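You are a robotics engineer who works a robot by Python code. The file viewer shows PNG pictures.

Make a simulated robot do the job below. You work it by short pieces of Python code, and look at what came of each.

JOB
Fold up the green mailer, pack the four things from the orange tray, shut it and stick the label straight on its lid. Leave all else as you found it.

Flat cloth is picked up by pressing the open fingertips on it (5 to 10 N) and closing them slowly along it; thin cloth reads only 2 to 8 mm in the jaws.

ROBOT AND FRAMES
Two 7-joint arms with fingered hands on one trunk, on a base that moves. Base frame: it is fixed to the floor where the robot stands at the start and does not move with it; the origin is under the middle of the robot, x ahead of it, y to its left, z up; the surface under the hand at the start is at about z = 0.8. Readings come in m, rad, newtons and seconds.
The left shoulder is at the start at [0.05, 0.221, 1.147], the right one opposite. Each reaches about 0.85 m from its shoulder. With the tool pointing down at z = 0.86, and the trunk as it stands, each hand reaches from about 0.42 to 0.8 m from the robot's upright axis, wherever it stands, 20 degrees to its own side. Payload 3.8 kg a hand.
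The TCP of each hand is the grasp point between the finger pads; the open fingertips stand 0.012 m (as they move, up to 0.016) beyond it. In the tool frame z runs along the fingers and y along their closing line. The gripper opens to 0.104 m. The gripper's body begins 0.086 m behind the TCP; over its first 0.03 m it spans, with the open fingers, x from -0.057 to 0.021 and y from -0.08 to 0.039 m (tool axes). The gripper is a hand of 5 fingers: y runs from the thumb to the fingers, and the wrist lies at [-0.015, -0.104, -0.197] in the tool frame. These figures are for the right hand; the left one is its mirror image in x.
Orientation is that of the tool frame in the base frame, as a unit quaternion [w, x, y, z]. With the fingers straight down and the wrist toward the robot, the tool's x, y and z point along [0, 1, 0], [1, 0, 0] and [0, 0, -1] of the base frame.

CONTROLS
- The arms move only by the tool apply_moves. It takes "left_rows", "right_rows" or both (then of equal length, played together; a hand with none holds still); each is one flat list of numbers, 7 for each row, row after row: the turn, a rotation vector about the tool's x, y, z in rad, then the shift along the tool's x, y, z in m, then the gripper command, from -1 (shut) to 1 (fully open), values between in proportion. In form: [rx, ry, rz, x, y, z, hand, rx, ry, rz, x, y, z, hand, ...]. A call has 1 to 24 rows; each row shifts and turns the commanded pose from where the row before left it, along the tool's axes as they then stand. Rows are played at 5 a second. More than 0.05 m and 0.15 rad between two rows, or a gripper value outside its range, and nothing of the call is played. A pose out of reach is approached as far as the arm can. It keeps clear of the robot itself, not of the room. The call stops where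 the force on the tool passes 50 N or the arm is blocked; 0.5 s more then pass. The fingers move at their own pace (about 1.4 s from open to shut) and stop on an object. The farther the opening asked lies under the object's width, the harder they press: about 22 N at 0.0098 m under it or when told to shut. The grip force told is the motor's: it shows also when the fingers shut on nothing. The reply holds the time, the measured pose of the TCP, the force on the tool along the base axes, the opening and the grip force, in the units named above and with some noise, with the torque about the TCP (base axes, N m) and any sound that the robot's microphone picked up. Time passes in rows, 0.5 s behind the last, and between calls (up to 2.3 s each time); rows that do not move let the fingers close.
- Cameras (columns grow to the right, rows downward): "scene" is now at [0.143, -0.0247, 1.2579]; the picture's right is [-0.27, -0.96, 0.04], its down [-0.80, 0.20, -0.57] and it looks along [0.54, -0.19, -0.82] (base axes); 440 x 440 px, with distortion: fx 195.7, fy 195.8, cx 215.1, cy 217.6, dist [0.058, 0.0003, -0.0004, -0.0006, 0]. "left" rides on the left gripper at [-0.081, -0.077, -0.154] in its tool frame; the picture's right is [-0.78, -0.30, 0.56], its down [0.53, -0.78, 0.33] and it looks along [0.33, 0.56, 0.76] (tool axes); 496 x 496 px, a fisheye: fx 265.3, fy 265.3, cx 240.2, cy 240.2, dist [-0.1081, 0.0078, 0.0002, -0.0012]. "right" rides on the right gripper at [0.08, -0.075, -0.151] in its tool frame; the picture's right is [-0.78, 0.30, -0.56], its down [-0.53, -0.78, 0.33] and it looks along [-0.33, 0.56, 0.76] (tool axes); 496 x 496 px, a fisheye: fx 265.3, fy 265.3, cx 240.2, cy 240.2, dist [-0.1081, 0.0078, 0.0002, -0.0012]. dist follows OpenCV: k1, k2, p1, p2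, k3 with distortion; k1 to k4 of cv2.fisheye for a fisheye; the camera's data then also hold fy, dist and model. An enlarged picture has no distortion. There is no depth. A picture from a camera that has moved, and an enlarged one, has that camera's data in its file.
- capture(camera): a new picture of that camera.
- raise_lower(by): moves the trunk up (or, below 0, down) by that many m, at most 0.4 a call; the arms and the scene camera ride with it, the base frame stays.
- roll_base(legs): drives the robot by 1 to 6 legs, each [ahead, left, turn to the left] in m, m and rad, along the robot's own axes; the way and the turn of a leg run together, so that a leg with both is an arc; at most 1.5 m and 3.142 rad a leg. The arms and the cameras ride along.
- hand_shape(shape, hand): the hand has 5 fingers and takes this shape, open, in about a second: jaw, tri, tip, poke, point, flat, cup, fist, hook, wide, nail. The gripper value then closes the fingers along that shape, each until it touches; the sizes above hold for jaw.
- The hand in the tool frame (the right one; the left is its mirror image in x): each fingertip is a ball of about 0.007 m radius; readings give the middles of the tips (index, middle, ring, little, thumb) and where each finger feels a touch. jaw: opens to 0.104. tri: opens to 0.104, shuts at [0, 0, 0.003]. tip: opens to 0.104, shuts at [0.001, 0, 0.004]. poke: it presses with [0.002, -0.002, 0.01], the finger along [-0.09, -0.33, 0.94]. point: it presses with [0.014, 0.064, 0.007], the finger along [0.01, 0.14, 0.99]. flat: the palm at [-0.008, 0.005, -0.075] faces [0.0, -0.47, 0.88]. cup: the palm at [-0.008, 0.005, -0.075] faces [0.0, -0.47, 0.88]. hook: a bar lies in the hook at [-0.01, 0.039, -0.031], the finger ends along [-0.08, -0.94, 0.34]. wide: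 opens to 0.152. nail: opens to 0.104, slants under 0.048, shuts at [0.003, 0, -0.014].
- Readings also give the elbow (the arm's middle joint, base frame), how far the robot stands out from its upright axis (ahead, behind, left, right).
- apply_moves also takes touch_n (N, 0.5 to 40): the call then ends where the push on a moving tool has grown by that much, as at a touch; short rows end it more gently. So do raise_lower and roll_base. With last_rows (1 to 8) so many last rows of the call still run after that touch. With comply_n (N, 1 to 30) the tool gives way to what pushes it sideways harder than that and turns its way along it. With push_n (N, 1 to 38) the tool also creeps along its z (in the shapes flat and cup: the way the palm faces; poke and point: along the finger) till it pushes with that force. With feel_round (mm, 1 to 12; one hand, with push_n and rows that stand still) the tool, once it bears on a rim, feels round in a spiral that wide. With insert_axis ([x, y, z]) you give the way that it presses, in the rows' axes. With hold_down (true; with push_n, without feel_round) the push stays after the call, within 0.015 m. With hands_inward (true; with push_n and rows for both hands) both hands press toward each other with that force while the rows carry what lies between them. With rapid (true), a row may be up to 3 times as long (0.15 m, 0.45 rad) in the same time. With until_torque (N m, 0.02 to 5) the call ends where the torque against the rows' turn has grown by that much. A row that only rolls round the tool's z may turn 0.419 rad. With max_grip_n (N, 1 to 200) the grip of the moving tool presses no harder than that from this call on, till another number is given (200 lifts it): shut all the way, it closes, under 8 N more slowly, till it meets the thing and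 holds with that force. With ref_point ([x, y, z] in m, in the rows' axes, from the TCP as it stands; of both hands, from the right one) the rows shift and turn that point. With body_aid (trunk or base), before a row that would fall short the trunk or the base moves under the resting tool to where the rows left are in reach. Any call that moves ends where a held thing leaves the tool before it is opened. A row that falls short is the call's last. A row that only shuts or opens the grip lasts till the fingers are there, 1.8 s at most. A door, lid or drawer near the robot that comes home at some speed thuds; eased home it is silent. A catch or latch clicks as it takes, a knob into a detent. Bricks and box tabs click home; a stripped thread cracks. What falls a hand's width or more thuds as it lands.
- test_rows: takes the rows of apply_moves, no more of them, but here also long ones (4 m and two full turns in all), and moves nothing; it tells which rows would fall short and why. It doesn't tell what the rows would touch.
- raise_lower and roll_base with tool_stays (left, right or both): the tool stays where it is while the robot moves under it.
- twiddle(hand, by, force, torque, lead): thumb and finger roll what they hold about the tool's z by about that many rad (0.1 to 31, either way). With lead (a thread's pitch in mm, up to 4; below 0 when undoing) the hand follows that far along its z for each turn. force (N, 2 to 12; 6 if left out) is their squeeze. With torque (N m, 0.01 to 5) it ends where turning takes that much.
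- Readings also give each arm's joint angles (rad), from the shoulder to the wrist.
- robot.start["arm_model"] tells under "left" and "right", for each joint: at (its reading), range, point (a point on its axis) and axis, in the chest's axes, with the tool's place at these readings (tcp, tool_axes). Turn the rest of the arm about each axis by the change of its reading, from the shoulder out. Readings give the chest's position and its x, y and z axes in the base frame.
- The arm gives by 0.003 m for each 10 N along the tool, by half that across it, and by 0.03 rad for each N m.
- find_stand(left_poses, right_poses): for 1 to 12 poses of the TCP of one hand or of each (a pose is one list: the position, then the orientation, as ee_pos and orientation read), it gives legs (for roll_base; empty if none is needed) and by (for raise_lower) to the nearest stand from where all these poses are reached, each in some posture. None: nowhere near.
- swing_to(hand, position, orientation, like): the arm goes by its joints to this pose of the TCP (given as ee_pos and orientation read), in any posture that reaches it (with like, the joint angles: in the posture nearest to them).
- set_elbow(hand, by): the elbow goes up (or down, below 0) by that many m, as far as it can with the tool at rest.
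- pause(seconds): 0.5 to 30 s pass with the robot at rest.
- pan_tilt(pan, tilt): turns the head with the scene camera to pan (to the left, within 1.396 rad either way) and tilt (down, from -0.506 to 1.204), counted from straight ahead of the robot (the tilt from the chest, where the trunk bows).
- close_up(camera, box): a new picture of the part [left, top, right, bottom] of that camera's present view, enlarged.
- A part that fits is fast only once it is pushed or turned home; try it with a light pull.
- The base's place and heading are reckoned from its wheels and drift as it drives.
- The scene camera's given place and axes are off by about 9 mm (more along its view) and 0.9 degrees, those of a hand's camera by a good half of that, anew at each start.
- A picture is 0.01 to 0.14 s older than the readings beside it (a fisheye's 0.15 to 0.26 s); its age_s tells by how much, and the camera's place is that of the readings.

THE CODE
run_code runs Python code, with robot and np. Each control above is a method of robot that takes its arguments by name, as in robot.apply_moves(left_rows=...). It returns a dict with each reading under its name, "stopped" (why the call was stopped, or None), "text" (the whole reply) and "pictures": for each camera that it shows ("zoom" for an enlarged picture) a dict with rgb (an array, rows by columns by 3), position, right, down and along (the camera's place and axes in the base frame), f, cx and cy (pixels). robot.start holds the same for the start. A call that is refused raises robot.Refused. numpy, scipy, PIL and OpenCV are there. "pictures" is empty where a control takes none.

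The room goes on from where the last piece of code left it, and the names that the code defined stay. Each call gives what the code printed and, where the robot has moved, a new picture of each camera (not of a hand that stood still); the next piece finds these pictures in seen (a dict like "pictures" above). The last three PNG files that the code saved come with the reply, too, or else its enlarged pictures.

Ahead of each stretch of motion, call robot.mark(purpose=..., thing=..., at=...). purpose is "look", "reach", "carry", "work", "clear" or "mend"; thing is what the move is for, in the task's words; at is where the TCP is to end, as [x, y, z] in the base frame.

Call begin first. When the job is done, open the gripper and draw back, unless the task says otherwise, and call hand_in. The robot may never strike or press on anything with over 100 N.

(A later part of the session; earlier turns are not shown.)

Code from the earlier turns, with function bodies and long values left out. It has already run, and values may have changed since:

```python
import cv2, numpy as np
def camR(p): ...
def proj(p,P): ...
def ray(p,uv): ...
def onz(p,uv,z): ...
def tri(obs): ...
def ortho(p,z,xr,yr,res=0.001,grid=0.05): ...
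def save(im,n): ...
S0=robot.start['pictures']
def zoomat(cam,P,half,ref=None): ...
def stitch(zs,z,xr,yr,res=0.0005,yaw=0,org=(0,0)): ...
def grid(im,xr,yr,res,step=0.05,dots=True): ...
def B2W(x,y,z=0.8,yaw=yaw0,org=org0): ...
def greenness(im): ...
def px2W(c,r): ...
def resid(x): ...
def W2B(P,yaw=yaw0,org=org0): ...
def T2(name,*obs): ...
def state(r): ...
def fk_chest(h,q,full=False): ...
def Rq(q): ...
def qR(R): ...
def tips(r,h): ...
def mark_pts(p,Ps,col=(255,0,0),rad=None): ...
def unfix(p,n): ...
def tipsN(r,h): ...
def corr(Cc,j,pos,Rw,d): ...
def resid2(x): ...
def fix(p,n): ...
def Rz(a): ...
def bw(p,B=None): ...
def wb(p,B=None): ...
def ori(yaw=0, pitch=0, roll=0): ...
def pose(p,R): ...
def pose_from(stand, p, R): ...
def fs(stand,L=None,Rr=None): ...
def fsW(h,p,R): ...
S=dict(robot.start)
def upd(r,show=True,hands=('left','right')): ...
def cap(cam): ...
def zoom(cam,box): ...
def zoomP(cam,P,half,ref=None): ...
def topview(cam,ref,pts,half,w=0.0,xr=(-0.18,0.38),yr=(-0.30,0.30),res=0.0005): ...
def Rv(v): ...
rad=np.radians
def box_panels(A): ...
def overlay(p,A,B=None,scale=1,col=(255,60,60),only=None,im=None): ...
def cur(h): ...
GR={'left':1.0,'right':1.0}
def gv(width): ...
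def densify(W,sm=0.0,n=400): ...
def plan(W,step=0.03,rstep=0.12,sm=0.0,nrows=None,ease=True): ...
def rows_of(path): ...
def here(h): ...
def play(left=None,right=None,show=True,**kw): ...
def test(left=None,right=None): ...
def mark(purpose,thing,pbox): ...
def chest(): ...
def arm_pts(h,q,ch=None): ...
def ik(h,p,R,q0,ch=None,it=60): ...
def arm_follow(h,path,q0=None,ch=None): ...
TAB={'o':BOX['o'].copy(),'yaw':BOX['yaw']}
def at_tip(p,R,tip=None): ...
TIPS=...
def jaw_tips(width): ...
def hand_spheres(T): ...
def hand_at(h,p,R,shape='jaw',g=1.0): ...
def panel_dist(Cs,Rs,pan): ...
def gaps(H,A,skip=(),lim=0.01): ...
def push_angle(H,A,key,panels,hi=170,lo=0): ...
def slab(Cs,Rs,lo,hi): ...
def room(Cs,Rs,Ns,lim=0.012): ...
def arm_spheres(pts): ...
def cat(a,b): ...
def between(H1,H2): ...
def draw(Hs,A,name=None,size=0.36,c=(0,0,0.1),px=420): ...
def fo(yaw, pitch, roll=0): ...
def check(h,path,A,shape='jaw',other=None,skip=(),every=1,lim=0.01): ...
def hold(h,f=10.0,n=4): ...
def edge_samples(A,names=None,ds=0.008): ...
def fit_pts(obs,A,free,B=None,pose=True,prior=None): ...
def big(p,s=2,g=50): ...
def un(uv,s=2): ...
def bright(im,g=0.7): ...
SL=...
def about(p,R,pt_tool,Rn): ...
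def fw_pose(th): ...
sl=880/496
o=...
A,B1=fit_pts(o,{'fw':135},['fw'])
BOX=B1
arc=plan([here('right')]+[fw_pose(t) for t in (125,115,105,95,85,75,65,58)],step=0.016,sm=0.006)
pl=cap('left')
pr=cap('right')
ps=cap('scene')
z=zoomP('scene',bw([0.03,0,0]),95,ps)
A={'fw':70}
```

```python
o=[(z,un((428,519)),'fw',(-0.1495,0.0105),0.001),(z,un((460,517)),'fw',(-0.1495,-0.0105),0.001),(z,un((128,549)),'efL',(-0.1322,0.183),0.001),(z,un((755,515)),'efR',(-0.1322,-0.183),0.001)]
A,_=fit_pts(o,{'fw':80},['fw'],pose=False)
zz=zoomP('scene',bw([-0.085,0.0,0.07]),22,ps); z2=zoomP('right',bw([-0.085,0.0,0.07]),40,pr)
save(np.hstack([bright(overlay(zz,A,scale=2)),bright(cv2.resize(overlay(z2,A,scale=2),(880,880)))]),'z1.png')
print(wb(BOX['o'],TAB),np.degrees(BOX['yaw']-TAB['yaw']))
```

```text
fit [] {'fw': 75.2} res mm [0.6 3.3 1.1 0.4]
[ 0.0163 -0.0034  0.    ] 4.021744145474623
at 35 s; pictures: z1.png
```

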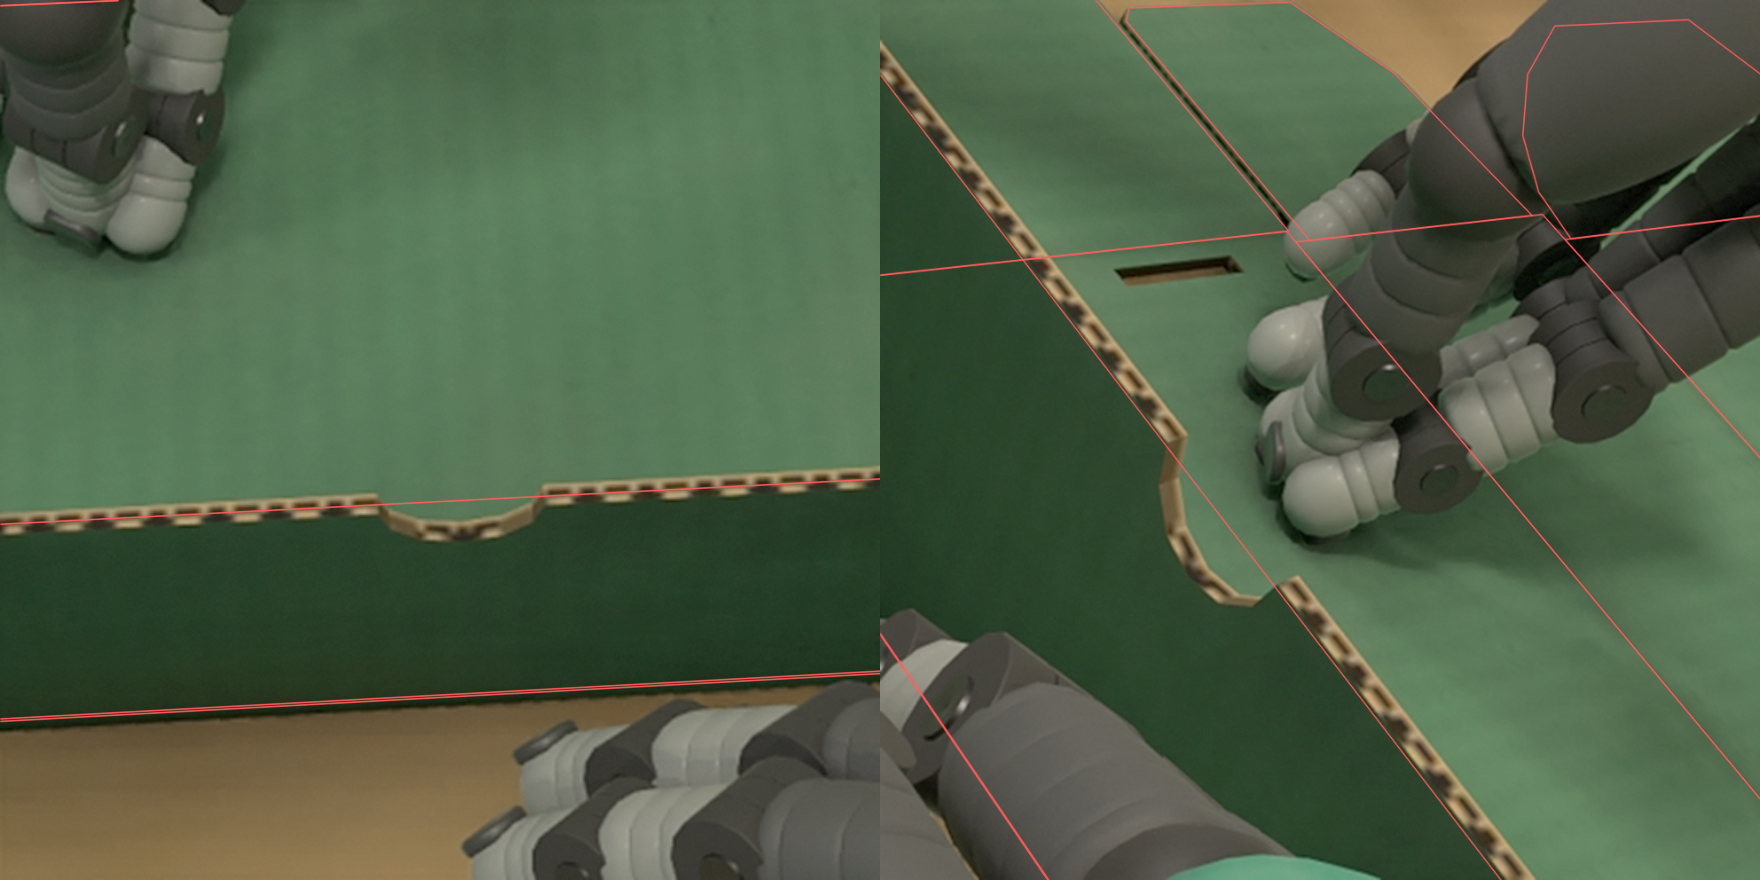

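```python
def over_hand(p,H,im=None,scale=1,col=(0,255,255)):
    if im is None: im=cv2.resize(p['rgb'],None,fx=scale,fy=scale,interpolation=cv2.INTER_CUBIC)
    W=bw(H[0]); uv=(proj(p,W)+0.5)*scale-0.5; d=(W-p['position'])@p['along']
    for q,r_,dd in zip(uv,H[1],d):
        if dd>0.02 and np.abs(q).max()<3000: cv2.circle(im,(int(q[0]),int(q[1])),int(r_*p['f']*scale/dd),col,1)
    return im
def hand_now(h):
    T=np.array(S[h+'_fingertips'])*([1,1,1] if h=='right' else [-1,1,1]); Cs,Rs,Ns=hand_spheres(T); p,R=cur(h)
    return (Cs*([1,1,1] if h=='right' else [-1,1,1]))@R.T+p,Rs,Ns
z2=zoomP('right',bw([0.02,0.06,0.07]),55,pr); zz=zoomP('scene',bw([0.02,0.04,0.1]),45,ps)
H=hand_now('left')
save(np.hstack([bright(over_hand(zz,H,scale=2)),bright(cv2.resize(over_hand(z2,H,scale=2),(880,880)))]),'z1.png')
print([(t,gaps(H,{'fw':t},('base','bw'),0.03)) for t in (135,145,155)])
```

```text
[(135, ['fw:thumb 19.0', 'oL:little 24.6']), (145, ['fw:thumb 13.1', 'oL:little 24.6']), (155, ['fw:thumb 8.5', 'oL:little 24.6'])]
at 35 s; pictures: z1.png
```

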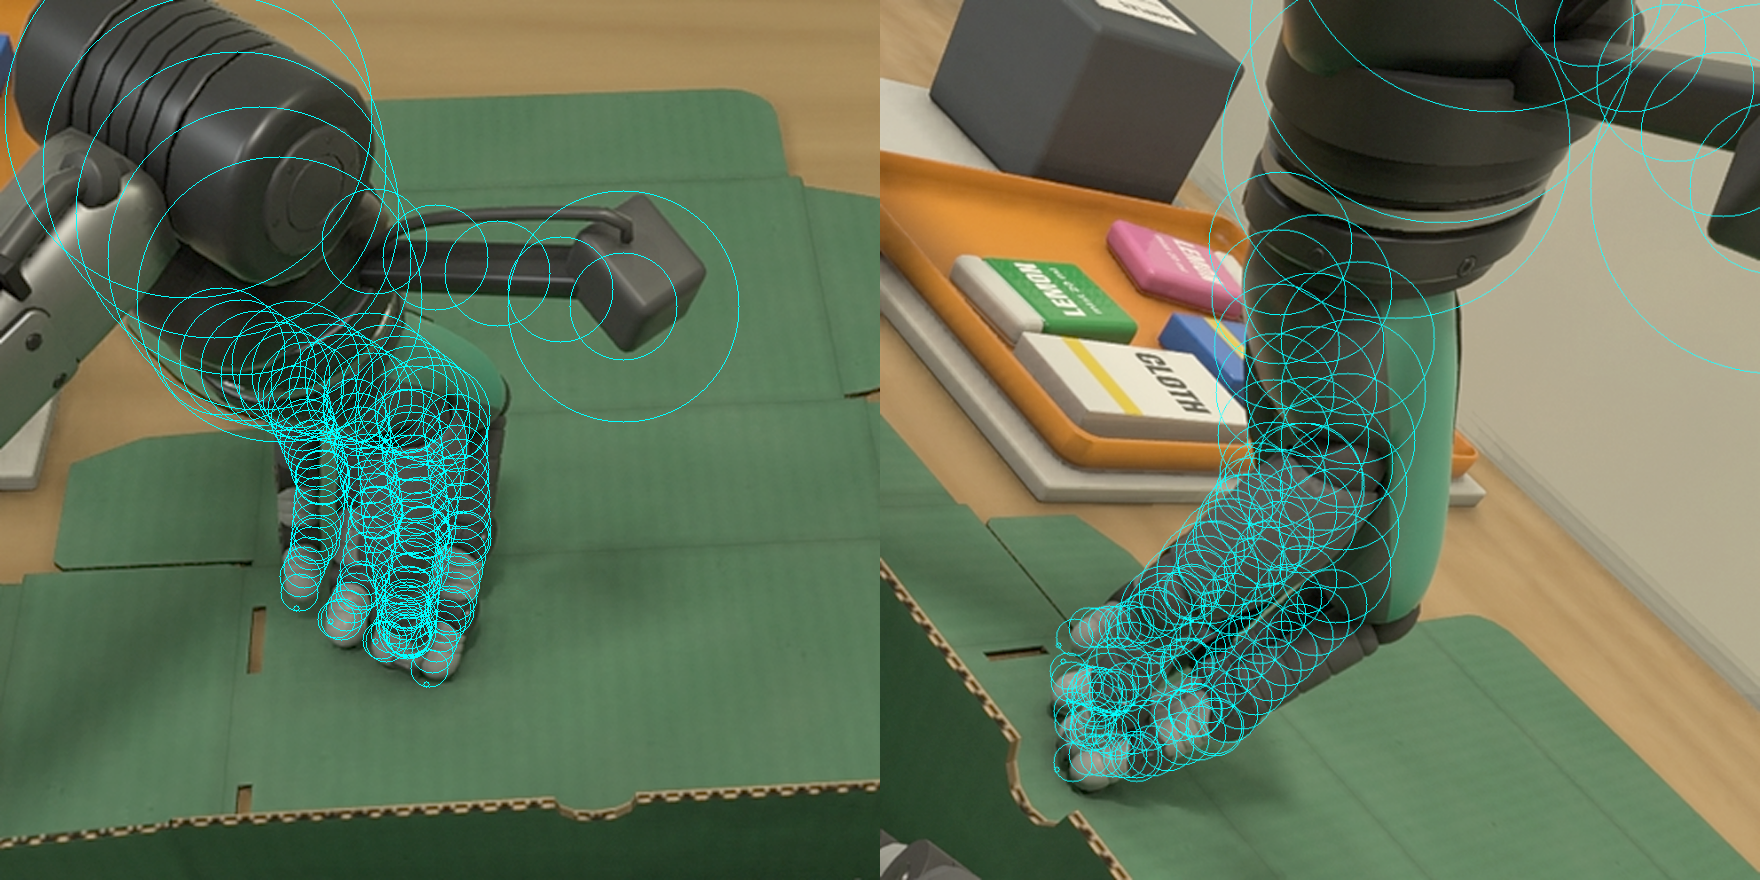

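```python
lib2=open('lib2.py').read().replace("MCP=np.array([[0.006,0.021,-0.069],[-0.011,0.024,-0.066],[-0.028,0.021,-0.068],[-0.044,0.012,-0.073]])","MCP=np.array([[0.007,0.025,-0.072],[-0.011,0.028,-0.069],[-0.028,0.025,-0.071],[-0.045,0.016,-0.076]])").replace("capsule([x,0.012,-0.076],[x,-0.045,-0.112],0.016,0.018,6,'palm')","capsule([x,0.018,-0.080],[x,-0.042,-0.116],0.016,0.019,6,'palm')").replace("FL=np.array([0.088,0.094,0.090,0.074])","FL=np.array([0.087,0.093,0.089,0.073])")
open('lib2.py','w').write(lib2); exec(lib2)
TIPS['shut']=np.array([[0.0066,0.0033,0.0041],[-0.0107,0.0021,0.0023],[-0.0271,0.0036,-0.0002],[-0.0423,0.0062,-0.0121],[-0.0012,-0.001,0.0013]])
def cmd(h,F=None):
    p,R=cur(h); F=np.array(S.get(h+'_mean force') if (F is None and h+'_mean force' in S['text']) else (F if F is not None else S[h+'_ft_force']))@Rz(BOX['yaw'])
    f=F@R; return (p-R@(f*[0.00015,0.00015,0.0003]),R,GR[h])
A={'fw':77}
RD=ori(-8,-14)
for u_ in (-0.055,-0.06,-0.065,-0.07): print(u_,gaps(hand_at('left',np.array([u_,0,0.019]),RD,'shut'),A))
print(cur('left'),cmd('left'))
p,R,g=cmd('left')
LD=np.array([-0.058,0.0,0.020])
Rr_=ori(70,0); stage=at_tip([0.10,-0.235,0.085],Rr_)
pr_,Rr0,_=here('right')
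pathR=plan([(pr_,Rr0,1),(pr_+[0.005,-0.04,0.065],fo(64,4,15),1),(at_tip([-0.04,-0.19,0.12],ori(68,0)),ori(68,0),1),(stage,Rr_,1)],step=0.035,sm=0.04)
pathL=plan([(p,R,g),(cur('left')[0]+[0,0,0.007],R,g),(LD,RD,g)],sm=0.008,nrows=len(pathR)-1)
check('right',pathR,A,'flat',[hand_at('left',p_,R_,'shut') for p_,R_,g_ in pathL])
check('left',pathL,A,'shut',every=3)
test(left=pathL+plan([pathL[-1],(LD+[-0.098,0.003,0],RD,g)])[1:],right=pathR)
```

```text
-0.055 ['base:index 3.0', 'fw:thumb 5.7']
-0.06 ['base:index 3.0', 'fw:thumb 0.8']
-0.065 ['base:index 3.0', 'fw:thumb -4.0']
-0.07 ['base:index 3.0', 'fw:thumb -8.9']
(array([0.0202, 0.0549, 0.0151]), array([[ 0.3264,  0.9062, -0.2688],
       [ 0.9452, -0.3154,  0.0844],
       [-0.0083, -0.2816, -0.9595]])) (array([0.0189, 0.0552, 0.0102]), array([[ 0.3264,  0.9062, -0.2688],
       [ 0.9452, -0.3154,  0.0844],
       [-0.0083, -0.2816, -0.9595]]), np.float64(-1.0))
0 [-0.212 -0.074  0.034] [] [] ring-cam 116 [ 0.27  0.82 -0.49  2.3   1.07 -1.18  0.12] 
1 [-0.211 -0.082  0.048] [] [] ring-cam 110 [ 0.29  0.85 -0.46  2.31  1.14 -1.2   0.06] 
2 [-0.208 -0.1    0.076] [] [] ring-cam 96 [ 0.34  0.9  -0.39  2.31  1.3  -1.25 -0.05] 
3 [-0.2   -0.122  0.098] [] [] ring-cam 77 [ 0.39  0.94 -0.34  2.28  1.43 -1.29 -0.18] 
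4 [-0.182 -0.15   0.099] [] [] middle-cam 71 [ 0.41  0.96 -0.31  2.21  1.49 -1.32 -0.3 ] 
5 [-0.163 -0.177  0.099] [] [] middle-cam 69 [ 0.44  0.98 -0.29  2.12  1.53 -1.35 -0.42] 
6 [-0.144 -0.205  0.1  ] [] [] middle-cam 75 [ 0.48  0.98 -0.28  2.04  1.55 -1.38 -0.53] 
7 [-0.125 -0.232  0.1  ] [] [] index-cam 85 [ 0.52  0.98 -0.28  1.94  1.57 -1.41 -0.64] 
8 [-0.106 -0.26   0.1  ] [] [] index-cam 100 [ 0.58  0.97 -0.29  1.85  1.57 -1.45 -0.75] 
9 [-0.084 -0.284  0.099] [] [] index-cam 119 [ 0.65  0.94 -0.32  1.73  1.56 -1.49 -0.86] 
10 [-0.054 -0.296  0.092] [] [] index-cam 136 [ 0.76  0.87 -0.38  1.56  1.52 -1.52 -0.95] 
11 [-0.023 -0.306  0.085] [] [] index-cam 159 [ 0.88  0.79 -0.43  1.38  1.49 -1.54 -1.03] 
12 [ 0.008 -0.316  0.077] [] [] thumb-cam 179 [ 0.99  0.71 -0.48  1.17  1.45 -1.55 -1.14] 
13 [ 0.039 -0.326  0.07 ] [] [] thumb-cam 203 [ 1.13  0.61 -0.53  0.91  1.4  -1.56 -1.27] 
14 [ 0.054 -0.331  0.066] [] [] thumb-cam 216 [ 1.22  0.55 -0.55  0.73  1.38 -1.55 -1.36] 
0 [0.019 0.055 0.01 ] ['base:index -5.7'] ['bench:index -3.7']  [ 0.9   0.3  -0.73  1.45  0.57 -1.53  0.39] 
3 [0.012 0.049 0.022] ['base:index 6.0'] ['bench:index 8.0']  [ 0.9   0.29 -0.73  1.49  0.56 -1.57  0.44] 
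6 [-0.008  0.035  0.021] ['base:index 5.4'] ['bench:index 7.4']  [ 0.87  0.29 -0.75  1.57  0.51 -1.6   0.54] 
9 [-0.028  0.021  0.021] ['base:index 4.8'] ['bench:index 6.8']  [ 0.83  0.28 -0.77  1.65  0.45 -1.64  0.64] 
12 [-0.048  0.007  0.02 ] ['base:index 4.3'] ['bench:index 6.3']  [ 0.8   0.26 -0.8   1.71  0.4  -1.68  0.73] 
TEST 19 rows: every row is in reach
left fingertips at the last pose, as now bent (base frame): [[0.331, -0.115, 0.813], [0.341, -0.101, 0.813], [0.348, -0.087, 0.816], [0.36, -0.075, 0.827], [0.335, -0.108, 0.816]]
right fingertips at the last pose, as now bent (base frame): [[0.487, -0.409, 0.889], [0.512, -0.414, 0.883], [0.522, -0.436, 0.884], [0.526, -0.467, 0.897], [0.44, -0.423, 0.911]]
at 35 s; pictures: scene
```

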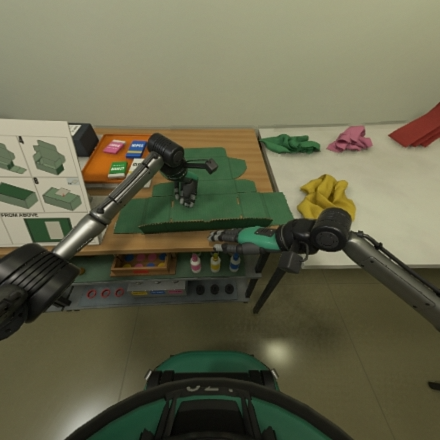

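```python
mark('reach','green mailer',LD)
r=play(left=pathL,right=pathR)
end=LD+[-0.099,0.003,0]
drag=plan([pathL[-1],(end,RD,-1)],step=0.014)
mark('work','green mailer',end)
r=play(left=drag+[drag[-1]]*2)
pl=cap('left'); pr=cap('right'); ps=cap('scene'); z=zoomP('scene',bw([-0.04,0,0]),100,ps)
B1={'o':bw([-0.095,0.003,0]),'yaw':BOX['yaw']}
save(np.hstack([bright(overlay(z,A,B1,scale=2)),bright(cv2.resize(overlay(pr,A,B1,scale=2),(880,880)))]),'z1.png')
```

```text
t 38.6 stopped: None
  left box [-0.0613  0.0008  0.0151] F [0.0955 0.0295 1.5   ] w 0.0001 gf 22.3 q [0.778, 0.239, -0.812, 1.73, 0.368, -1.71, 0.771]
  right box [ 0.0534 -0.3297  0.065 ] F [-1.2212  0.5645 -0.2   ] w 0.0 gf 0.2 q [1.213, 0.548, -0.538, 0.733, 1.368, -1.557, -1.353]
  | left joints allow a turn about the tool's z of: [2.443, -1.92]
  | right joints allow a turn about the tool's z of: [3.316, -0.175]
  err left [-3.3401  0.829  -4.9   ] mm 1.0 deg
  err right [-0.7693  1.6177 -0.8   ] mm 0.4 deg
t 41.3 stopped: None
  left box [-0.1605  0.0036  0.0152] F [-0.2363  0.7643  0.2   ] w 0.0001 gf 13.9 q [0.611, 0.33, -0.888, 2.08, 0.298, -1.845, 0.923]
  right box [ 0.0537 -0.3302  0.0647] F [0.5437 0.2728 0.3   ] w 0.0 gf 0.1 q [1.21, 0.55, -0.538, 0.737, 1.368, -1.555, -1.351]
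  | left_mean force: [0.18, 0.06, -0.18]
  | right_mean force: [0.18, 0.05, -0.09]
  | left joints allow a turn about the tool's z of: [4.014, -0.349]
  err left [-3.4729  0.57   -4.8   ] mm 0.8 deg
at 41 s; pictures: scene, right, left, z1.png
```

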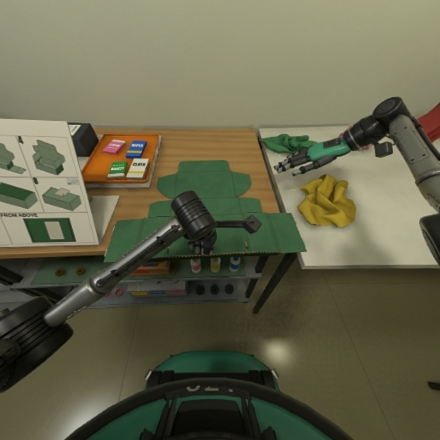

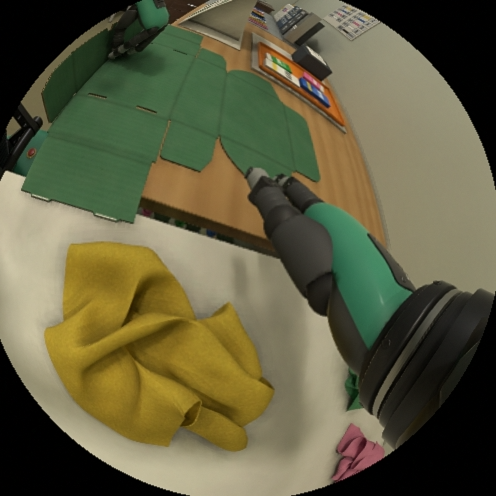

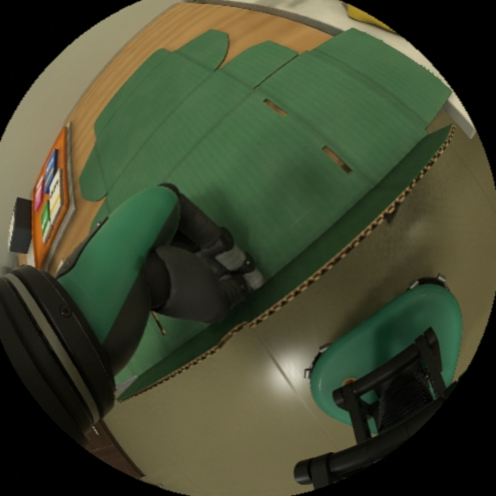

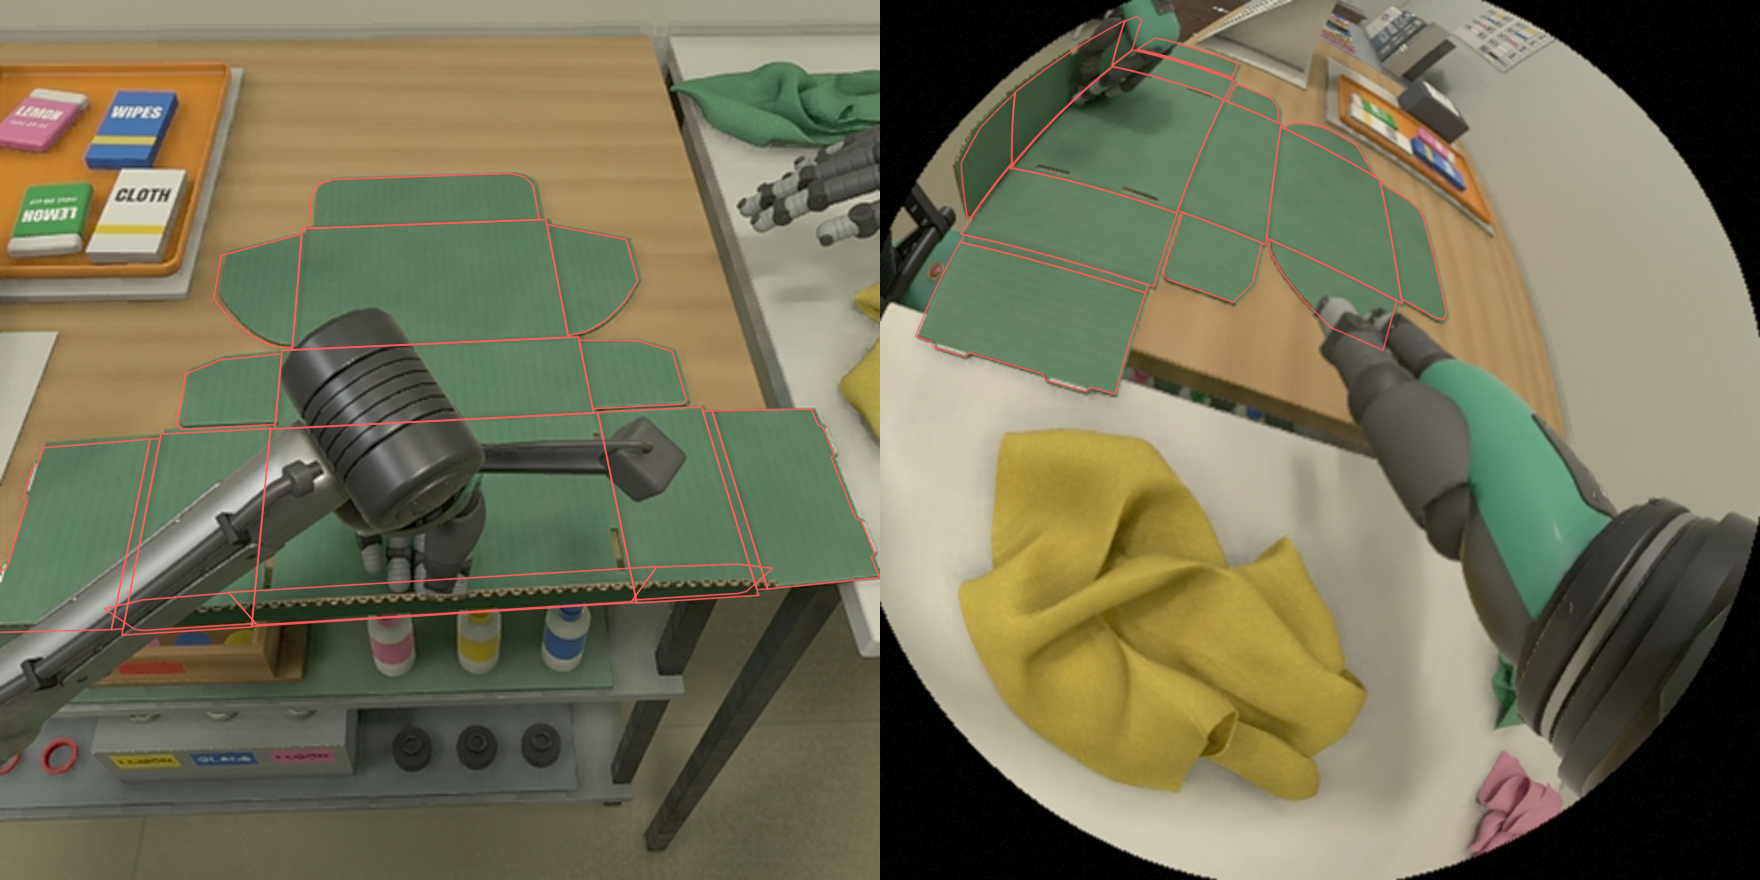

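```python
o=[(z,un((816,409)),'iR',(0.069,-0.2718)),(z,un((45,443)),'iL',(0.069,0.2718)),(z,un((550,219)),'lid',(0.2965,-0.1058)),(z,un((302,228)),'lid',(0.2965,0.1058)),(z,un((629,238)),'wR',(0.2652,-0.1715)),(z,un((615,528)),'base',SL['R2a']),(z,un((620,567)),'base',SL['R2b']),
(z,un((778,582)),'efR',(-0.1322,-0.183),0.001)]
o+=[(pl,(264,100),'base',SL['R1a']),(pl,(287,115),'base',SL['R1b']),(pl,(324,147),'base',SL['R2a']),(pl,(349,171),'base',SL['R2b']),(pl,(119,400),'efL',(-0.1322,0.183),0.001)]
A,B1=fit_pts(o,{'fw':70},['fw'],B=B1)
BOX=B1
def table_edge(v):
    a=wb(bw([-0.111,-0.2362,0],TAB)); b=wb(bw([-0.1252,0.2201,0],TAB)); return a[0]+(b[0]-a[0])*(v-a[1])/(b[1]-a[1])
print([table_edge(v) for v in (-0.2,0,0.2)],cur('left')[0],wb(tips(S,'left')),S['left_fingertips'],wb(tips(S,'right')),chest()[0])
zz=zoomP('left',bw([-0.06,-0.02,0.02]),70,pl); z2=zoomP('right',bw([-0.06,0,0.04]),45,pr)
save(np.hstack([bright(overlay(zz,A,scale=1.7)),bright(overlay(z2,A,scale=1.7))]),'z1.png')
```

```text
fit [ 2.6 -1.7 -0.3] {'fw': 68.5} res mm [2.5 0.9 1.9 3.5 0.3 0.8 1.5 0.6 1.4 1.  0.9 2.3 2.4]
[np.float64(-0.04894002018841064), np.float64(-0.04206837499623558), np.float64(-0.035196729804060516)] [-0.0681  0.0019  0.0152] [[-0.0685 -0.0041  0.0108]
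 [-0.065   0.0125  0.011 ]
 [-0.0609  0.0283  0.0146]
 [-0.0559  0.0427  0.0259]
 [-0.0668  0.0041  0.0153]] [[-0.006, 0.0015, 0.0041], [0.0109, 0.0026, 0.0037], [0.0271, 0.0036, -0.0002], [0.0421, 0.0037, -0.0118], [0.0023, 0.0009, -0.0003]] [[ 0.1685 -0.2357  0.0902]
 [ 0.1931 -0.2343  0.0842]
 [ 0.2092 -0.2521  0.0852]
 [ 0.2225 -0.2811  0.097 ]
 [ 0.1279 -0.2649  0.1122]] [-0.4456  0.0149  0.3515]
at 41 s; pictures: z1.png
```

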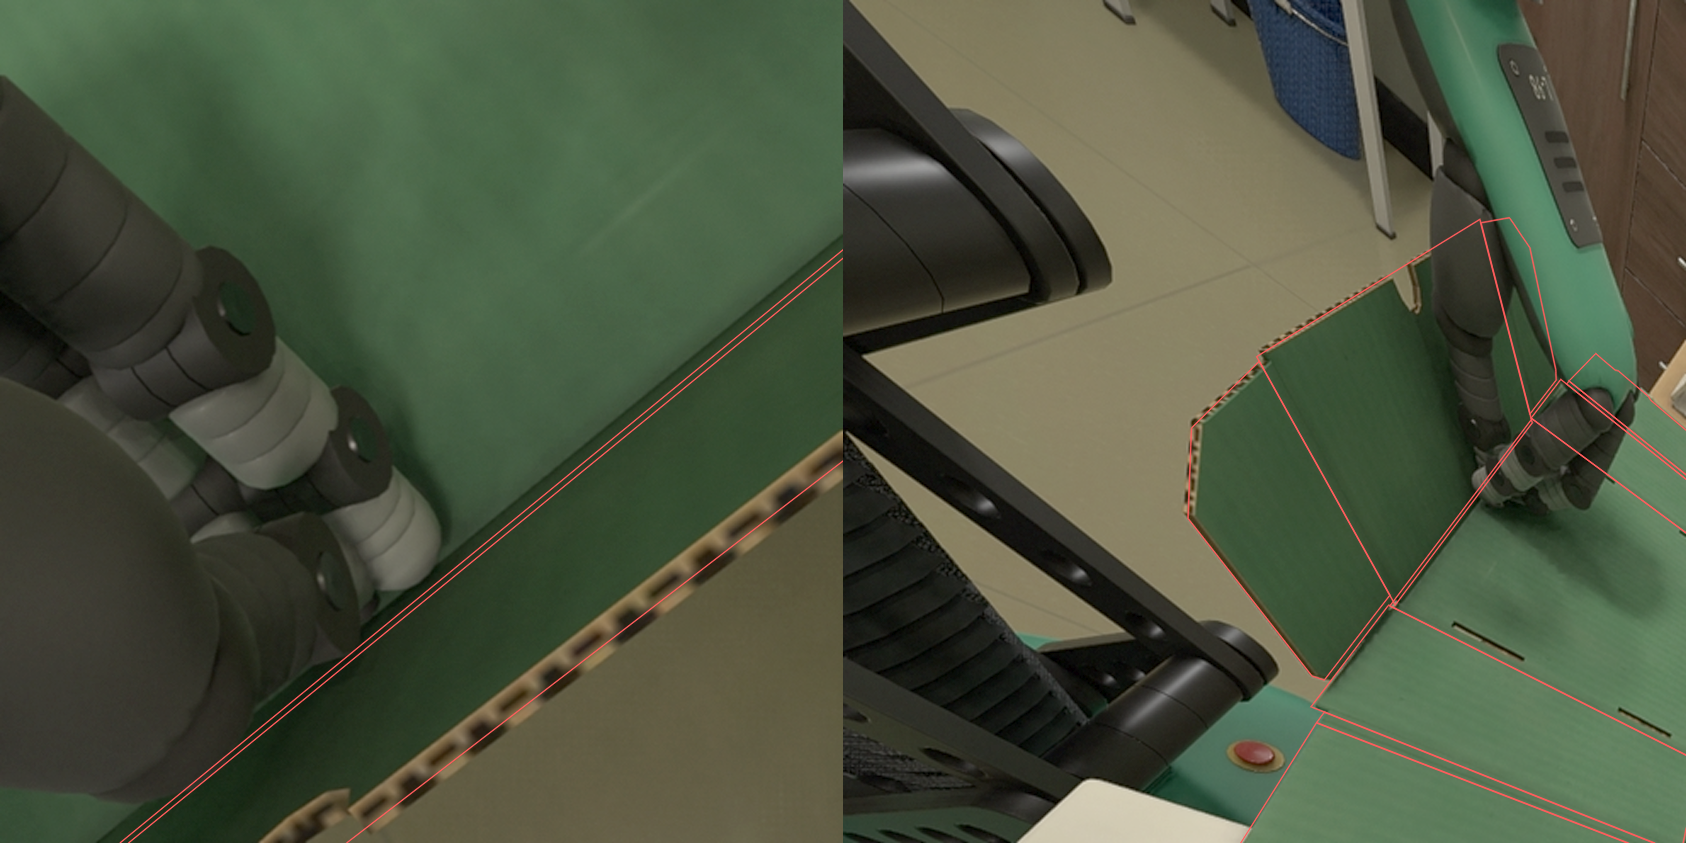

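```python
print(gaps(hand_now('left'),A))
p,R,g=here('left'); piv=np.array([-0.0435,0,-0.002])
def tilt_pose(p,R,deg,extra=0):
    M=Rv([0,-rad(deg),0]); return (piv+M@(p-piv)+[0,0,-extra],M@R,g)
path=[tilt_pose(p,R,t,0.0025*min(1,t/4)) for t in (0,1,3.5,6.5,9.5,12,13)]
print(path[-1][0])
mark('work','green mailer',path[-1][0])
r=play(left=path+[path[-1]]*2)
pl=cap('left'); pr=cap('right'); ps=cap('scene'); z=zoomP('scene',bw([0.05,0,0]),100,ps)
A=dict(fw=70,tilt=13,pivot=-0.0435,bw=-7,lid=-3)
save(np.hstack([bright(overlay(z,A,scale=2)),bright(cv2.resize(overlay(pr,A,scale=2),(880,880)))]),'z1.png')
```

```text
['base:index -0.3', 'fw:thumb -1.8']
[-0.0713  0.0019  0.0067]
t 43.0 stopped: None
  left box [-0.0712  0.0011  0.0087] F [0.6078 0.4007 3.8   ] w 0.0001 gf 5.3 q [0.559, 0.408, -1.023, 2.19, 0.038, -1.733, 1.002]
  right box [ 0.1475 -0.3306  0.0649] F [ 0.6624 -0.1063 -0.7   ] w 0.0 gf 0.1 q [1.21, 0.55, -0.538, 0.737, 1.368, -1.555, -1.351]
  | left_mean force: [-0.08, 0.56, 4.56]
  | right_mean force: [0.15, 0.07, 0.12]
  | left joints allow a turn about the tool's z of: [4.363, -0.698]
  err left [ 0.1269 -0.7689  1.9668] mm 0.4 deg
at 44 s; pictures: scene, left, z1.png
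```

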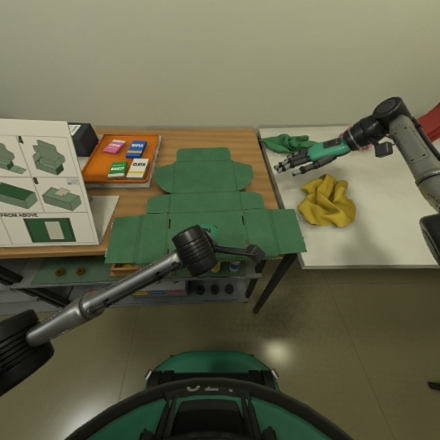

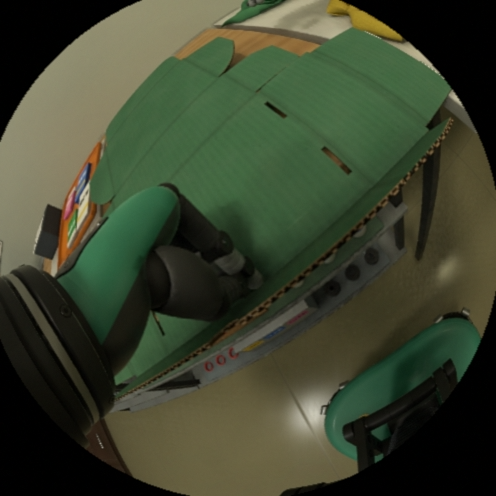

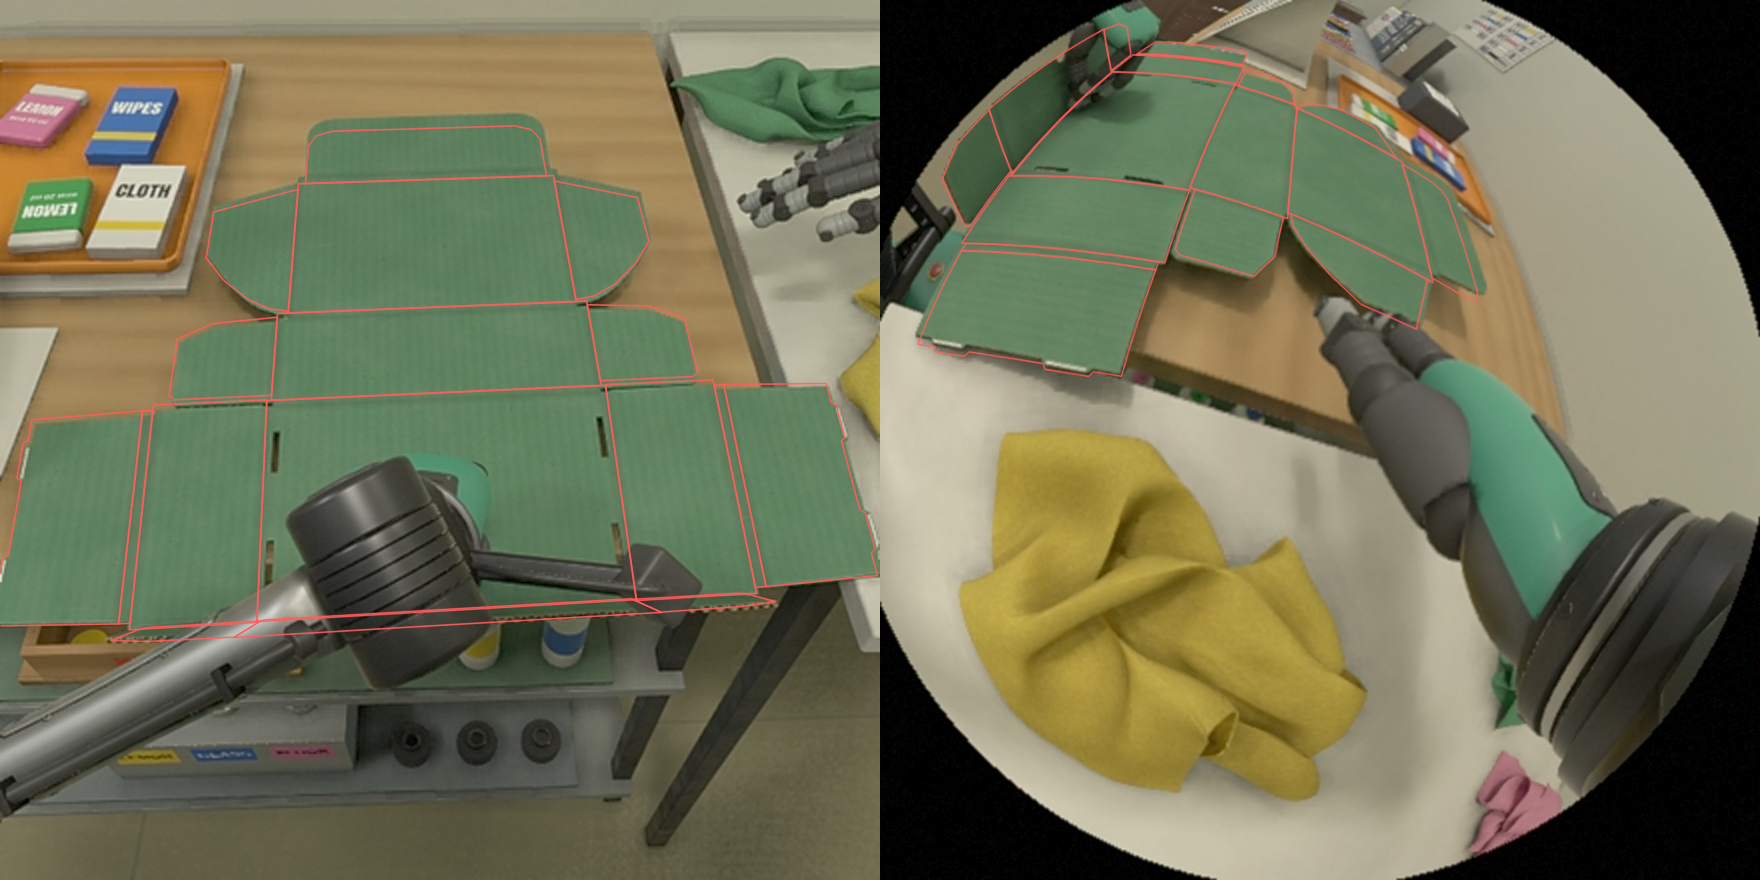

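```python
o=[(z,un((551,170)),'lid',(0.2965,-0.1058)),(z,un((299,179)),'lid',(0.2965,0.1058)),(z,un((641,192)),'wR',(0.2652,-0.1715)),(z,un((600,417)),'base',SL['R1a']),(z,un((605,456)),'base',SL['R1b']),(z,un((277,432)),'base',SL['L1a']),(z,un((274,472)),'base',SL['L1b']),(z,un((686,321)),'ebR',(0.1322,-0.183)),
(pl,(265,103),'base',SL['R1a']),(pl,(286,116),'base',SL['R1b']),(pl,(324,149),'base',SL['R2a']),(pl,(349,173),'base',SL['R2b'])]
At,Bt=fit_pts(o,A,['tilt','bw','lid'])
THUMB=TIPS['flat'][4]
def hinge_need(H,A,key,pan,rng):
    a=dict(A)
    for t in rng:
        a[key]=t; d,X=panel_dist(H[0],H[1],box_panels(a)[pan])
        # free, and no part of the hand on the inner side within the outline
        if d.min()>=0 and not ((X[:,2]>0)&(d+H[1]-np.abs(X[:,2])<1e-4)&(X[:,2]<0.03)).any(): return t
    return 99
def seat(R,tip,A,n,names=('bw','lid'),h='right',shape='flat',ref=None,g=1.0):
    """slide the hand along -n till it touches the named panels"""
    B=box_panels(A); p=at_tip(tip,R,ref)+0.05*n
    for i in range(12):
        H=hand_at(h,p,R,shape,g); d=[panel_dist(H[0],H[1],B[k_])[0] for k_ in names]; m=min(x.min() for x in d); p=p-n*m
        if abs(m)<1e-4: break
    j=int(np.argmin([x.min() for x in d])); i=d[j].argmin()
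    return p,(names[j],str(H[2][i]),panel_dist(H[0],H[1],B[names[j]])[1][i,:2].round(3))
sh=arm_pts('right',S['right_joint angles'])[2][1]; print(sh)
def reach(p,R,h='right'): return np.linalg.norm(p+R@np.array([-0.015 if h=='right' else 0.015,-0.1044,-0.1972])-arm_pts(h,S[h+'_joint angles'])[2][1])
for th in (20,35,50,65,80,95,120,145):
    t=rad(th); e=np.array([np.cos(t),0,np.sin(t)]); n=np.array([np.sin(t),0,-np.cos(t)]); best=[]
    for r_ in (0.07,0.09):
        for yaw in (60,70,80,90):
            for pit in (-10,0,10,20):
                for rl in (-40,-20,0,20):
                    R=fo(yaw,pit,rl); p,c=seat(R,np.array([0.0755,-0.095,0])+r_*e,{'bw':th},n,ref=THUMB)
                    rc=np.linalg.norm(p+R@np.array([-0.015,-0.1044,-0.1972])-sh)
                    if rc>0.598: continue
                    H=hand_at('right',p,R,'flat')
                    if room(*H,lim=0.006) or gaps(H,{'bw':th,'fw':77},('bw','lid','wR','ebR'),0.004): continue
                    dw=hinge_need(H,{'bw':th},'wR','wR',range(0,40,4)); de=hinge_need(H,{'bw':th},'ebR','ebR',range(0,40,4))
                    best.append((dw+1.5*de+abs(rl)*0.05+abs(pit)*0.03,r_,yaw,pit,rl,dw,de,round(rc,3),c))
    best.sort(key=lambda x:x[0]); print(th); [print('  ',b[1:]) for b in best[:4]]
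```

```text
fit [-1.2  0.1 -0.2] {'tilt': 10.5, 'bw': 0.1, 'lid': -5.5} res mm [3.4 1.3 1.6 0.4 0.1 0.9 0.5 1.5 1.4 0.7 0.9 1.3]
[-0.4213 -0.208   0.3462]
20
35
   (0.07, 80, 20, -40, 28, 0, np.float64(0.593), ('lid', 'little', array([ 0.235, -0.107])))
   (0.09, 70, 20, -20, 32, 0, np.float64(0.585), ('lid', 'index', array([ 0.198, -0.106])))
   (0.09, 70, 20, -40, 32, 0, np.float64(0.569), ('lid', 'ring', array([ 0.235, -0.108])))
   (0.09, 60, 20, 0, 16, 20, np.float64(0.581), ('bw', 'thumb', array([ 0.157, -0.117])))
50
   (0.07, 70, 20, 0, 0, 16, np.float64(0.59), ('bw', 'thumb', array([ 0.142, -0.113])))
   (0.07, 80, 0, -20, 28, 0, np.float64(0.583), ('bw', 'thumb', array([ 0.153, -0.118])))
   (0.07, 80, 20, -20, 12, 12, np.float64(0.594), ('bw', 'thumb', array([ 0.145, -0.114])))
   (0.07, 90, 10, -40, 36, 0, np.float64(0.588), ('lid', 'index', array([ 0.184, -0.107])))
65
   (0.07, 80, 10, 0, 0, 0, np.float64(0.596), ('bw', 'thumb', array([ 0.149, -0.114])))
   (0.07, 90, 10, -20, 0, 0, np.float64(0.596), ('bw', 'thumb', array([ 0.15 , -0.114])))
   (0.07, 80, 0, 0, 12, 0, np.float64(0.59), ('bw', 'thumb', array([ 0.152, -0.113])))
   (0.07, 90, 0, -20, 12, 0, np.float64(0.588), ('bw', 'thumb', array([ 0.153, -0.113])))
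80
   (0.07, 80, 10, 0, 0, 0, np.float64(0.576), ('bw', 'thumb', array([ 0.151, -0.114])))
   (0.07, 80, 10, -20, 0, 0, np.float64(0.55), ('bw', 'thumb', array([ 0.151, -0.114])))
   (0.07, 90, 10, -20, 0, 0, np.float64(0.577), ('bw', 'thumb', array([ 0.151, -0.114])))
   (0.07, 90, 10, -40, 0, 0, np.float64(0.548), ('bw', 'thumb', array([ 0.151, -0.114])))
95
   (0.07, 80, 10, 0, 0, 0, np.float64(0.556), ('bw', 'thumb', array([ 0.152, -0.114])))
   (0.07, 90, 10, 0, 0, 0, np.float64(0.583), ('bw', 'thumb', array([ 0.152, -0.114])))
   (0.07, 80, 10, -20, 0, 0, np.float64(0.53), ('bw', 'thumb', array([ 0.152, -0.114])))
   (0.07, 80, 10, 20, 0, 0, np.float64(0.578), ('bw', 'thumb', array([ 0.153, -0.114])))
120
   (0.07, 90, 0, 0, 0, 0, np.float64(0.543), ('bw', 'thumb', array([ 0.146, -0.095])))
   (0.09, 90, 0, 0, 0, 0, np.float64(0.529), ('lid', 'thumb', array([ 0.166, -0.095])))
   (0.07, 80, 10, 0, 0, 0, np.float64(0.526), ('bw', 'thumb', array([ 0.153, -0.114])))
   (0.07, 90, -10, 0, 0, 0, np.float64(0.535), ('bw', 'thumb', array([ 0.146, -0.095])))
145
   (0.07, 70, 0, 0, 0, 0, np.float64(0.47), ('bw', 'thumb', array([ 0.146, -0.095])))
   (0.07, 80, 0, 0, 0, 0, np.float64(0.497), ('bw', 'thumb', array([ 0.146, -0.095])))
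   (0.07, 90, 0, 0, 0, 0, np.float64(0.524), ('bw', 'index', array([ 0.11 , -0.049])))
   (0.09, 70, 0, 0, 0, 0, np.float64(0.451), ('lid', 'thumb', array([ 0.166, -0.095])))
at 44 s; pictures: none, as the robot has not moved
```

```python
def yellow(p):
    h=cv2.cvtColor(p['rgb'],cv2.COLOR_RGB2HSV); return ((h[...,0]>19)&(h[...,0]<32)&(h[...,1]>165)).astype(np.uint8)
views=[fix(S0['scene'],'scene'),fix(S0['right'],'right')]
now=[cap('scene'),cap('right'),cap('left')]
save(np.hstack([cv2.resize(yellow(p_)*255,(496,496)) for p_ in now]),'z2.png')
uu,vv,ww=np.meshgrid(np.arange(-0.1,0.25,0.004),np.arange(-0.55,-0.25,0.004),np.arange(0.0,0.09,0.003),indexing='ij')
G_=np.stack([uu,vv,ww],-1); ok=np.ones(uu.shape,bool)
for p_ in now[:2]:
    m=cv2.dilate(yellow(p_),np.ones((3,3),np.uint8)); uv=np.round(proj(p_,bw(G_))).astype(int); n=m.shape[0]
    ok&=m[np.clip(uv[...,1],0,n-1),np.clip(uv[...,0],0,n-1)]>0
hm=(ok*(ww+0.003)).max(-1); print(hm.max())
CLOTH=bw(np.stack([uu[...,0],vv[...,0],hm],-1)[hm>0])
im=cv2.applyColorMap((hm[::-1,::-1]/0.09*255).astype(np.uint8),cv2.COLORMAP_JET)[...,::-1]; im=cv2.resize(im,None,fx=8,fy=8,interpolation=cv2.INTER_NEAREST)
save(grid(np.ascontiguousarray(im),(-0.1,0.25),(-0.55,-0.25),0.0005),'z1.png')
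zc=zoom('left',[300,0,420,90]); save(zc['rgb'],'z3.png')
```

```text
0.09000000000000001
at 47 s; pictures: z2.png, z1.png, z3.png
```

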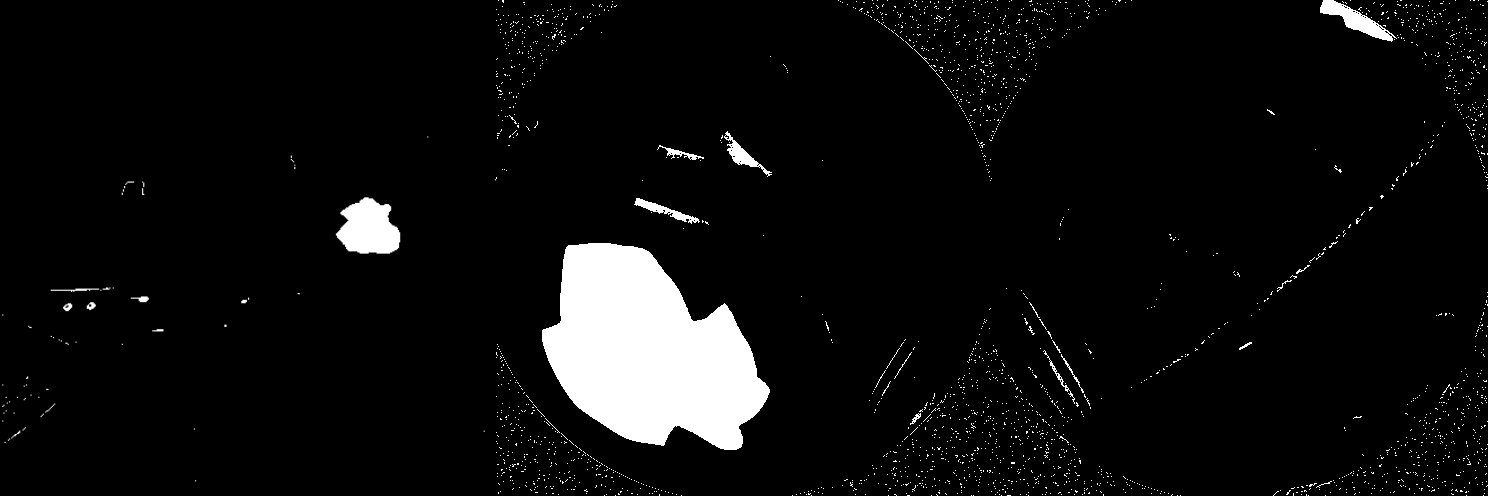

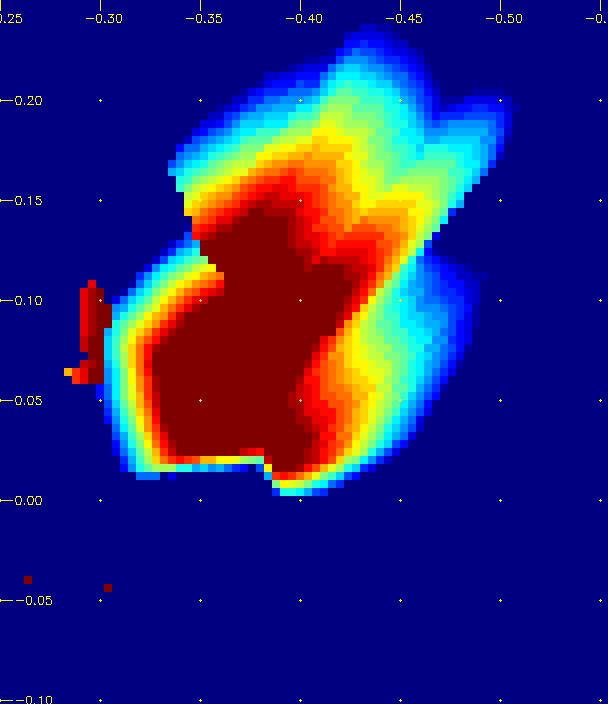

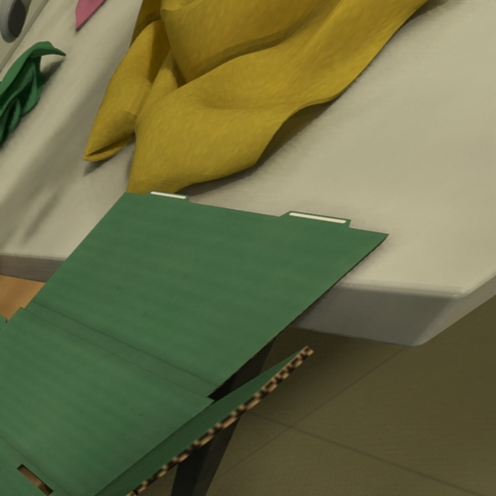

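```python
zs_=zoomP('scene',bw([0.1,-0.39,0.02]),36,now[0]); zr_=zoom('right',[30,220,290,480])
us=np.arange(0.25,-0.03,-0.002); vs=np.arange(-0.27,-0.53,-0.002); U,V=np.meshgrid(us,vs,indexing='ij'); sc=[]; hs=np.arange(-0.004,0.08,0.002)
def gray_at(p,h):
    uv=proj(p,bw(np.stack([U,V,np.full_like(U,h)],-1))).astype(np.float32); return cv2.remap(p['rgb'][...,0].astype(np.float32),uv[...,0],uv[...,1],cv2.INTER_LINEAR)
for h_ in hs:
    a,b=gray_at(zs_,h_),gray_at(zr_,h_); f=lambda x:cv2.GaussianBlur(x,(0,0),4)
    a=a-f(a); b=b-f(b); sc.append(f(a*b)/np.sqrt(f(a*a)*f(b*b)+1))
sc=np.array(sc); hm=hs[sc.argmax(0)]*(sc.max(0)>0.6)
im=cv2.applyColorMap((np.clip(hm,0,0.08)/0.08*255).astype(np.uint8),cv2.COLORMAP_JET)[...,::-1]; im=cv2.resize(im,None,fx=4,fy=4,interpolation=cv2.INTER_NEAREST)
g_=cv2.resize(gray_at(zr_,0.02).astype(np.uint8),None,fx=4,fy=4)
save(np.hstack([grid(np.ascontiguousarray(im),(-0.03,0.25),(-0.53,-0.27),0.0005),np.dstack([g_]*3)]),'z1.png'); print(np.percentile(hm[hm>0.004],[25,50,75,90]))
```

```text
[0.016 0.032 0.048 0.072]
at 49 s; pictures: z1.png
```

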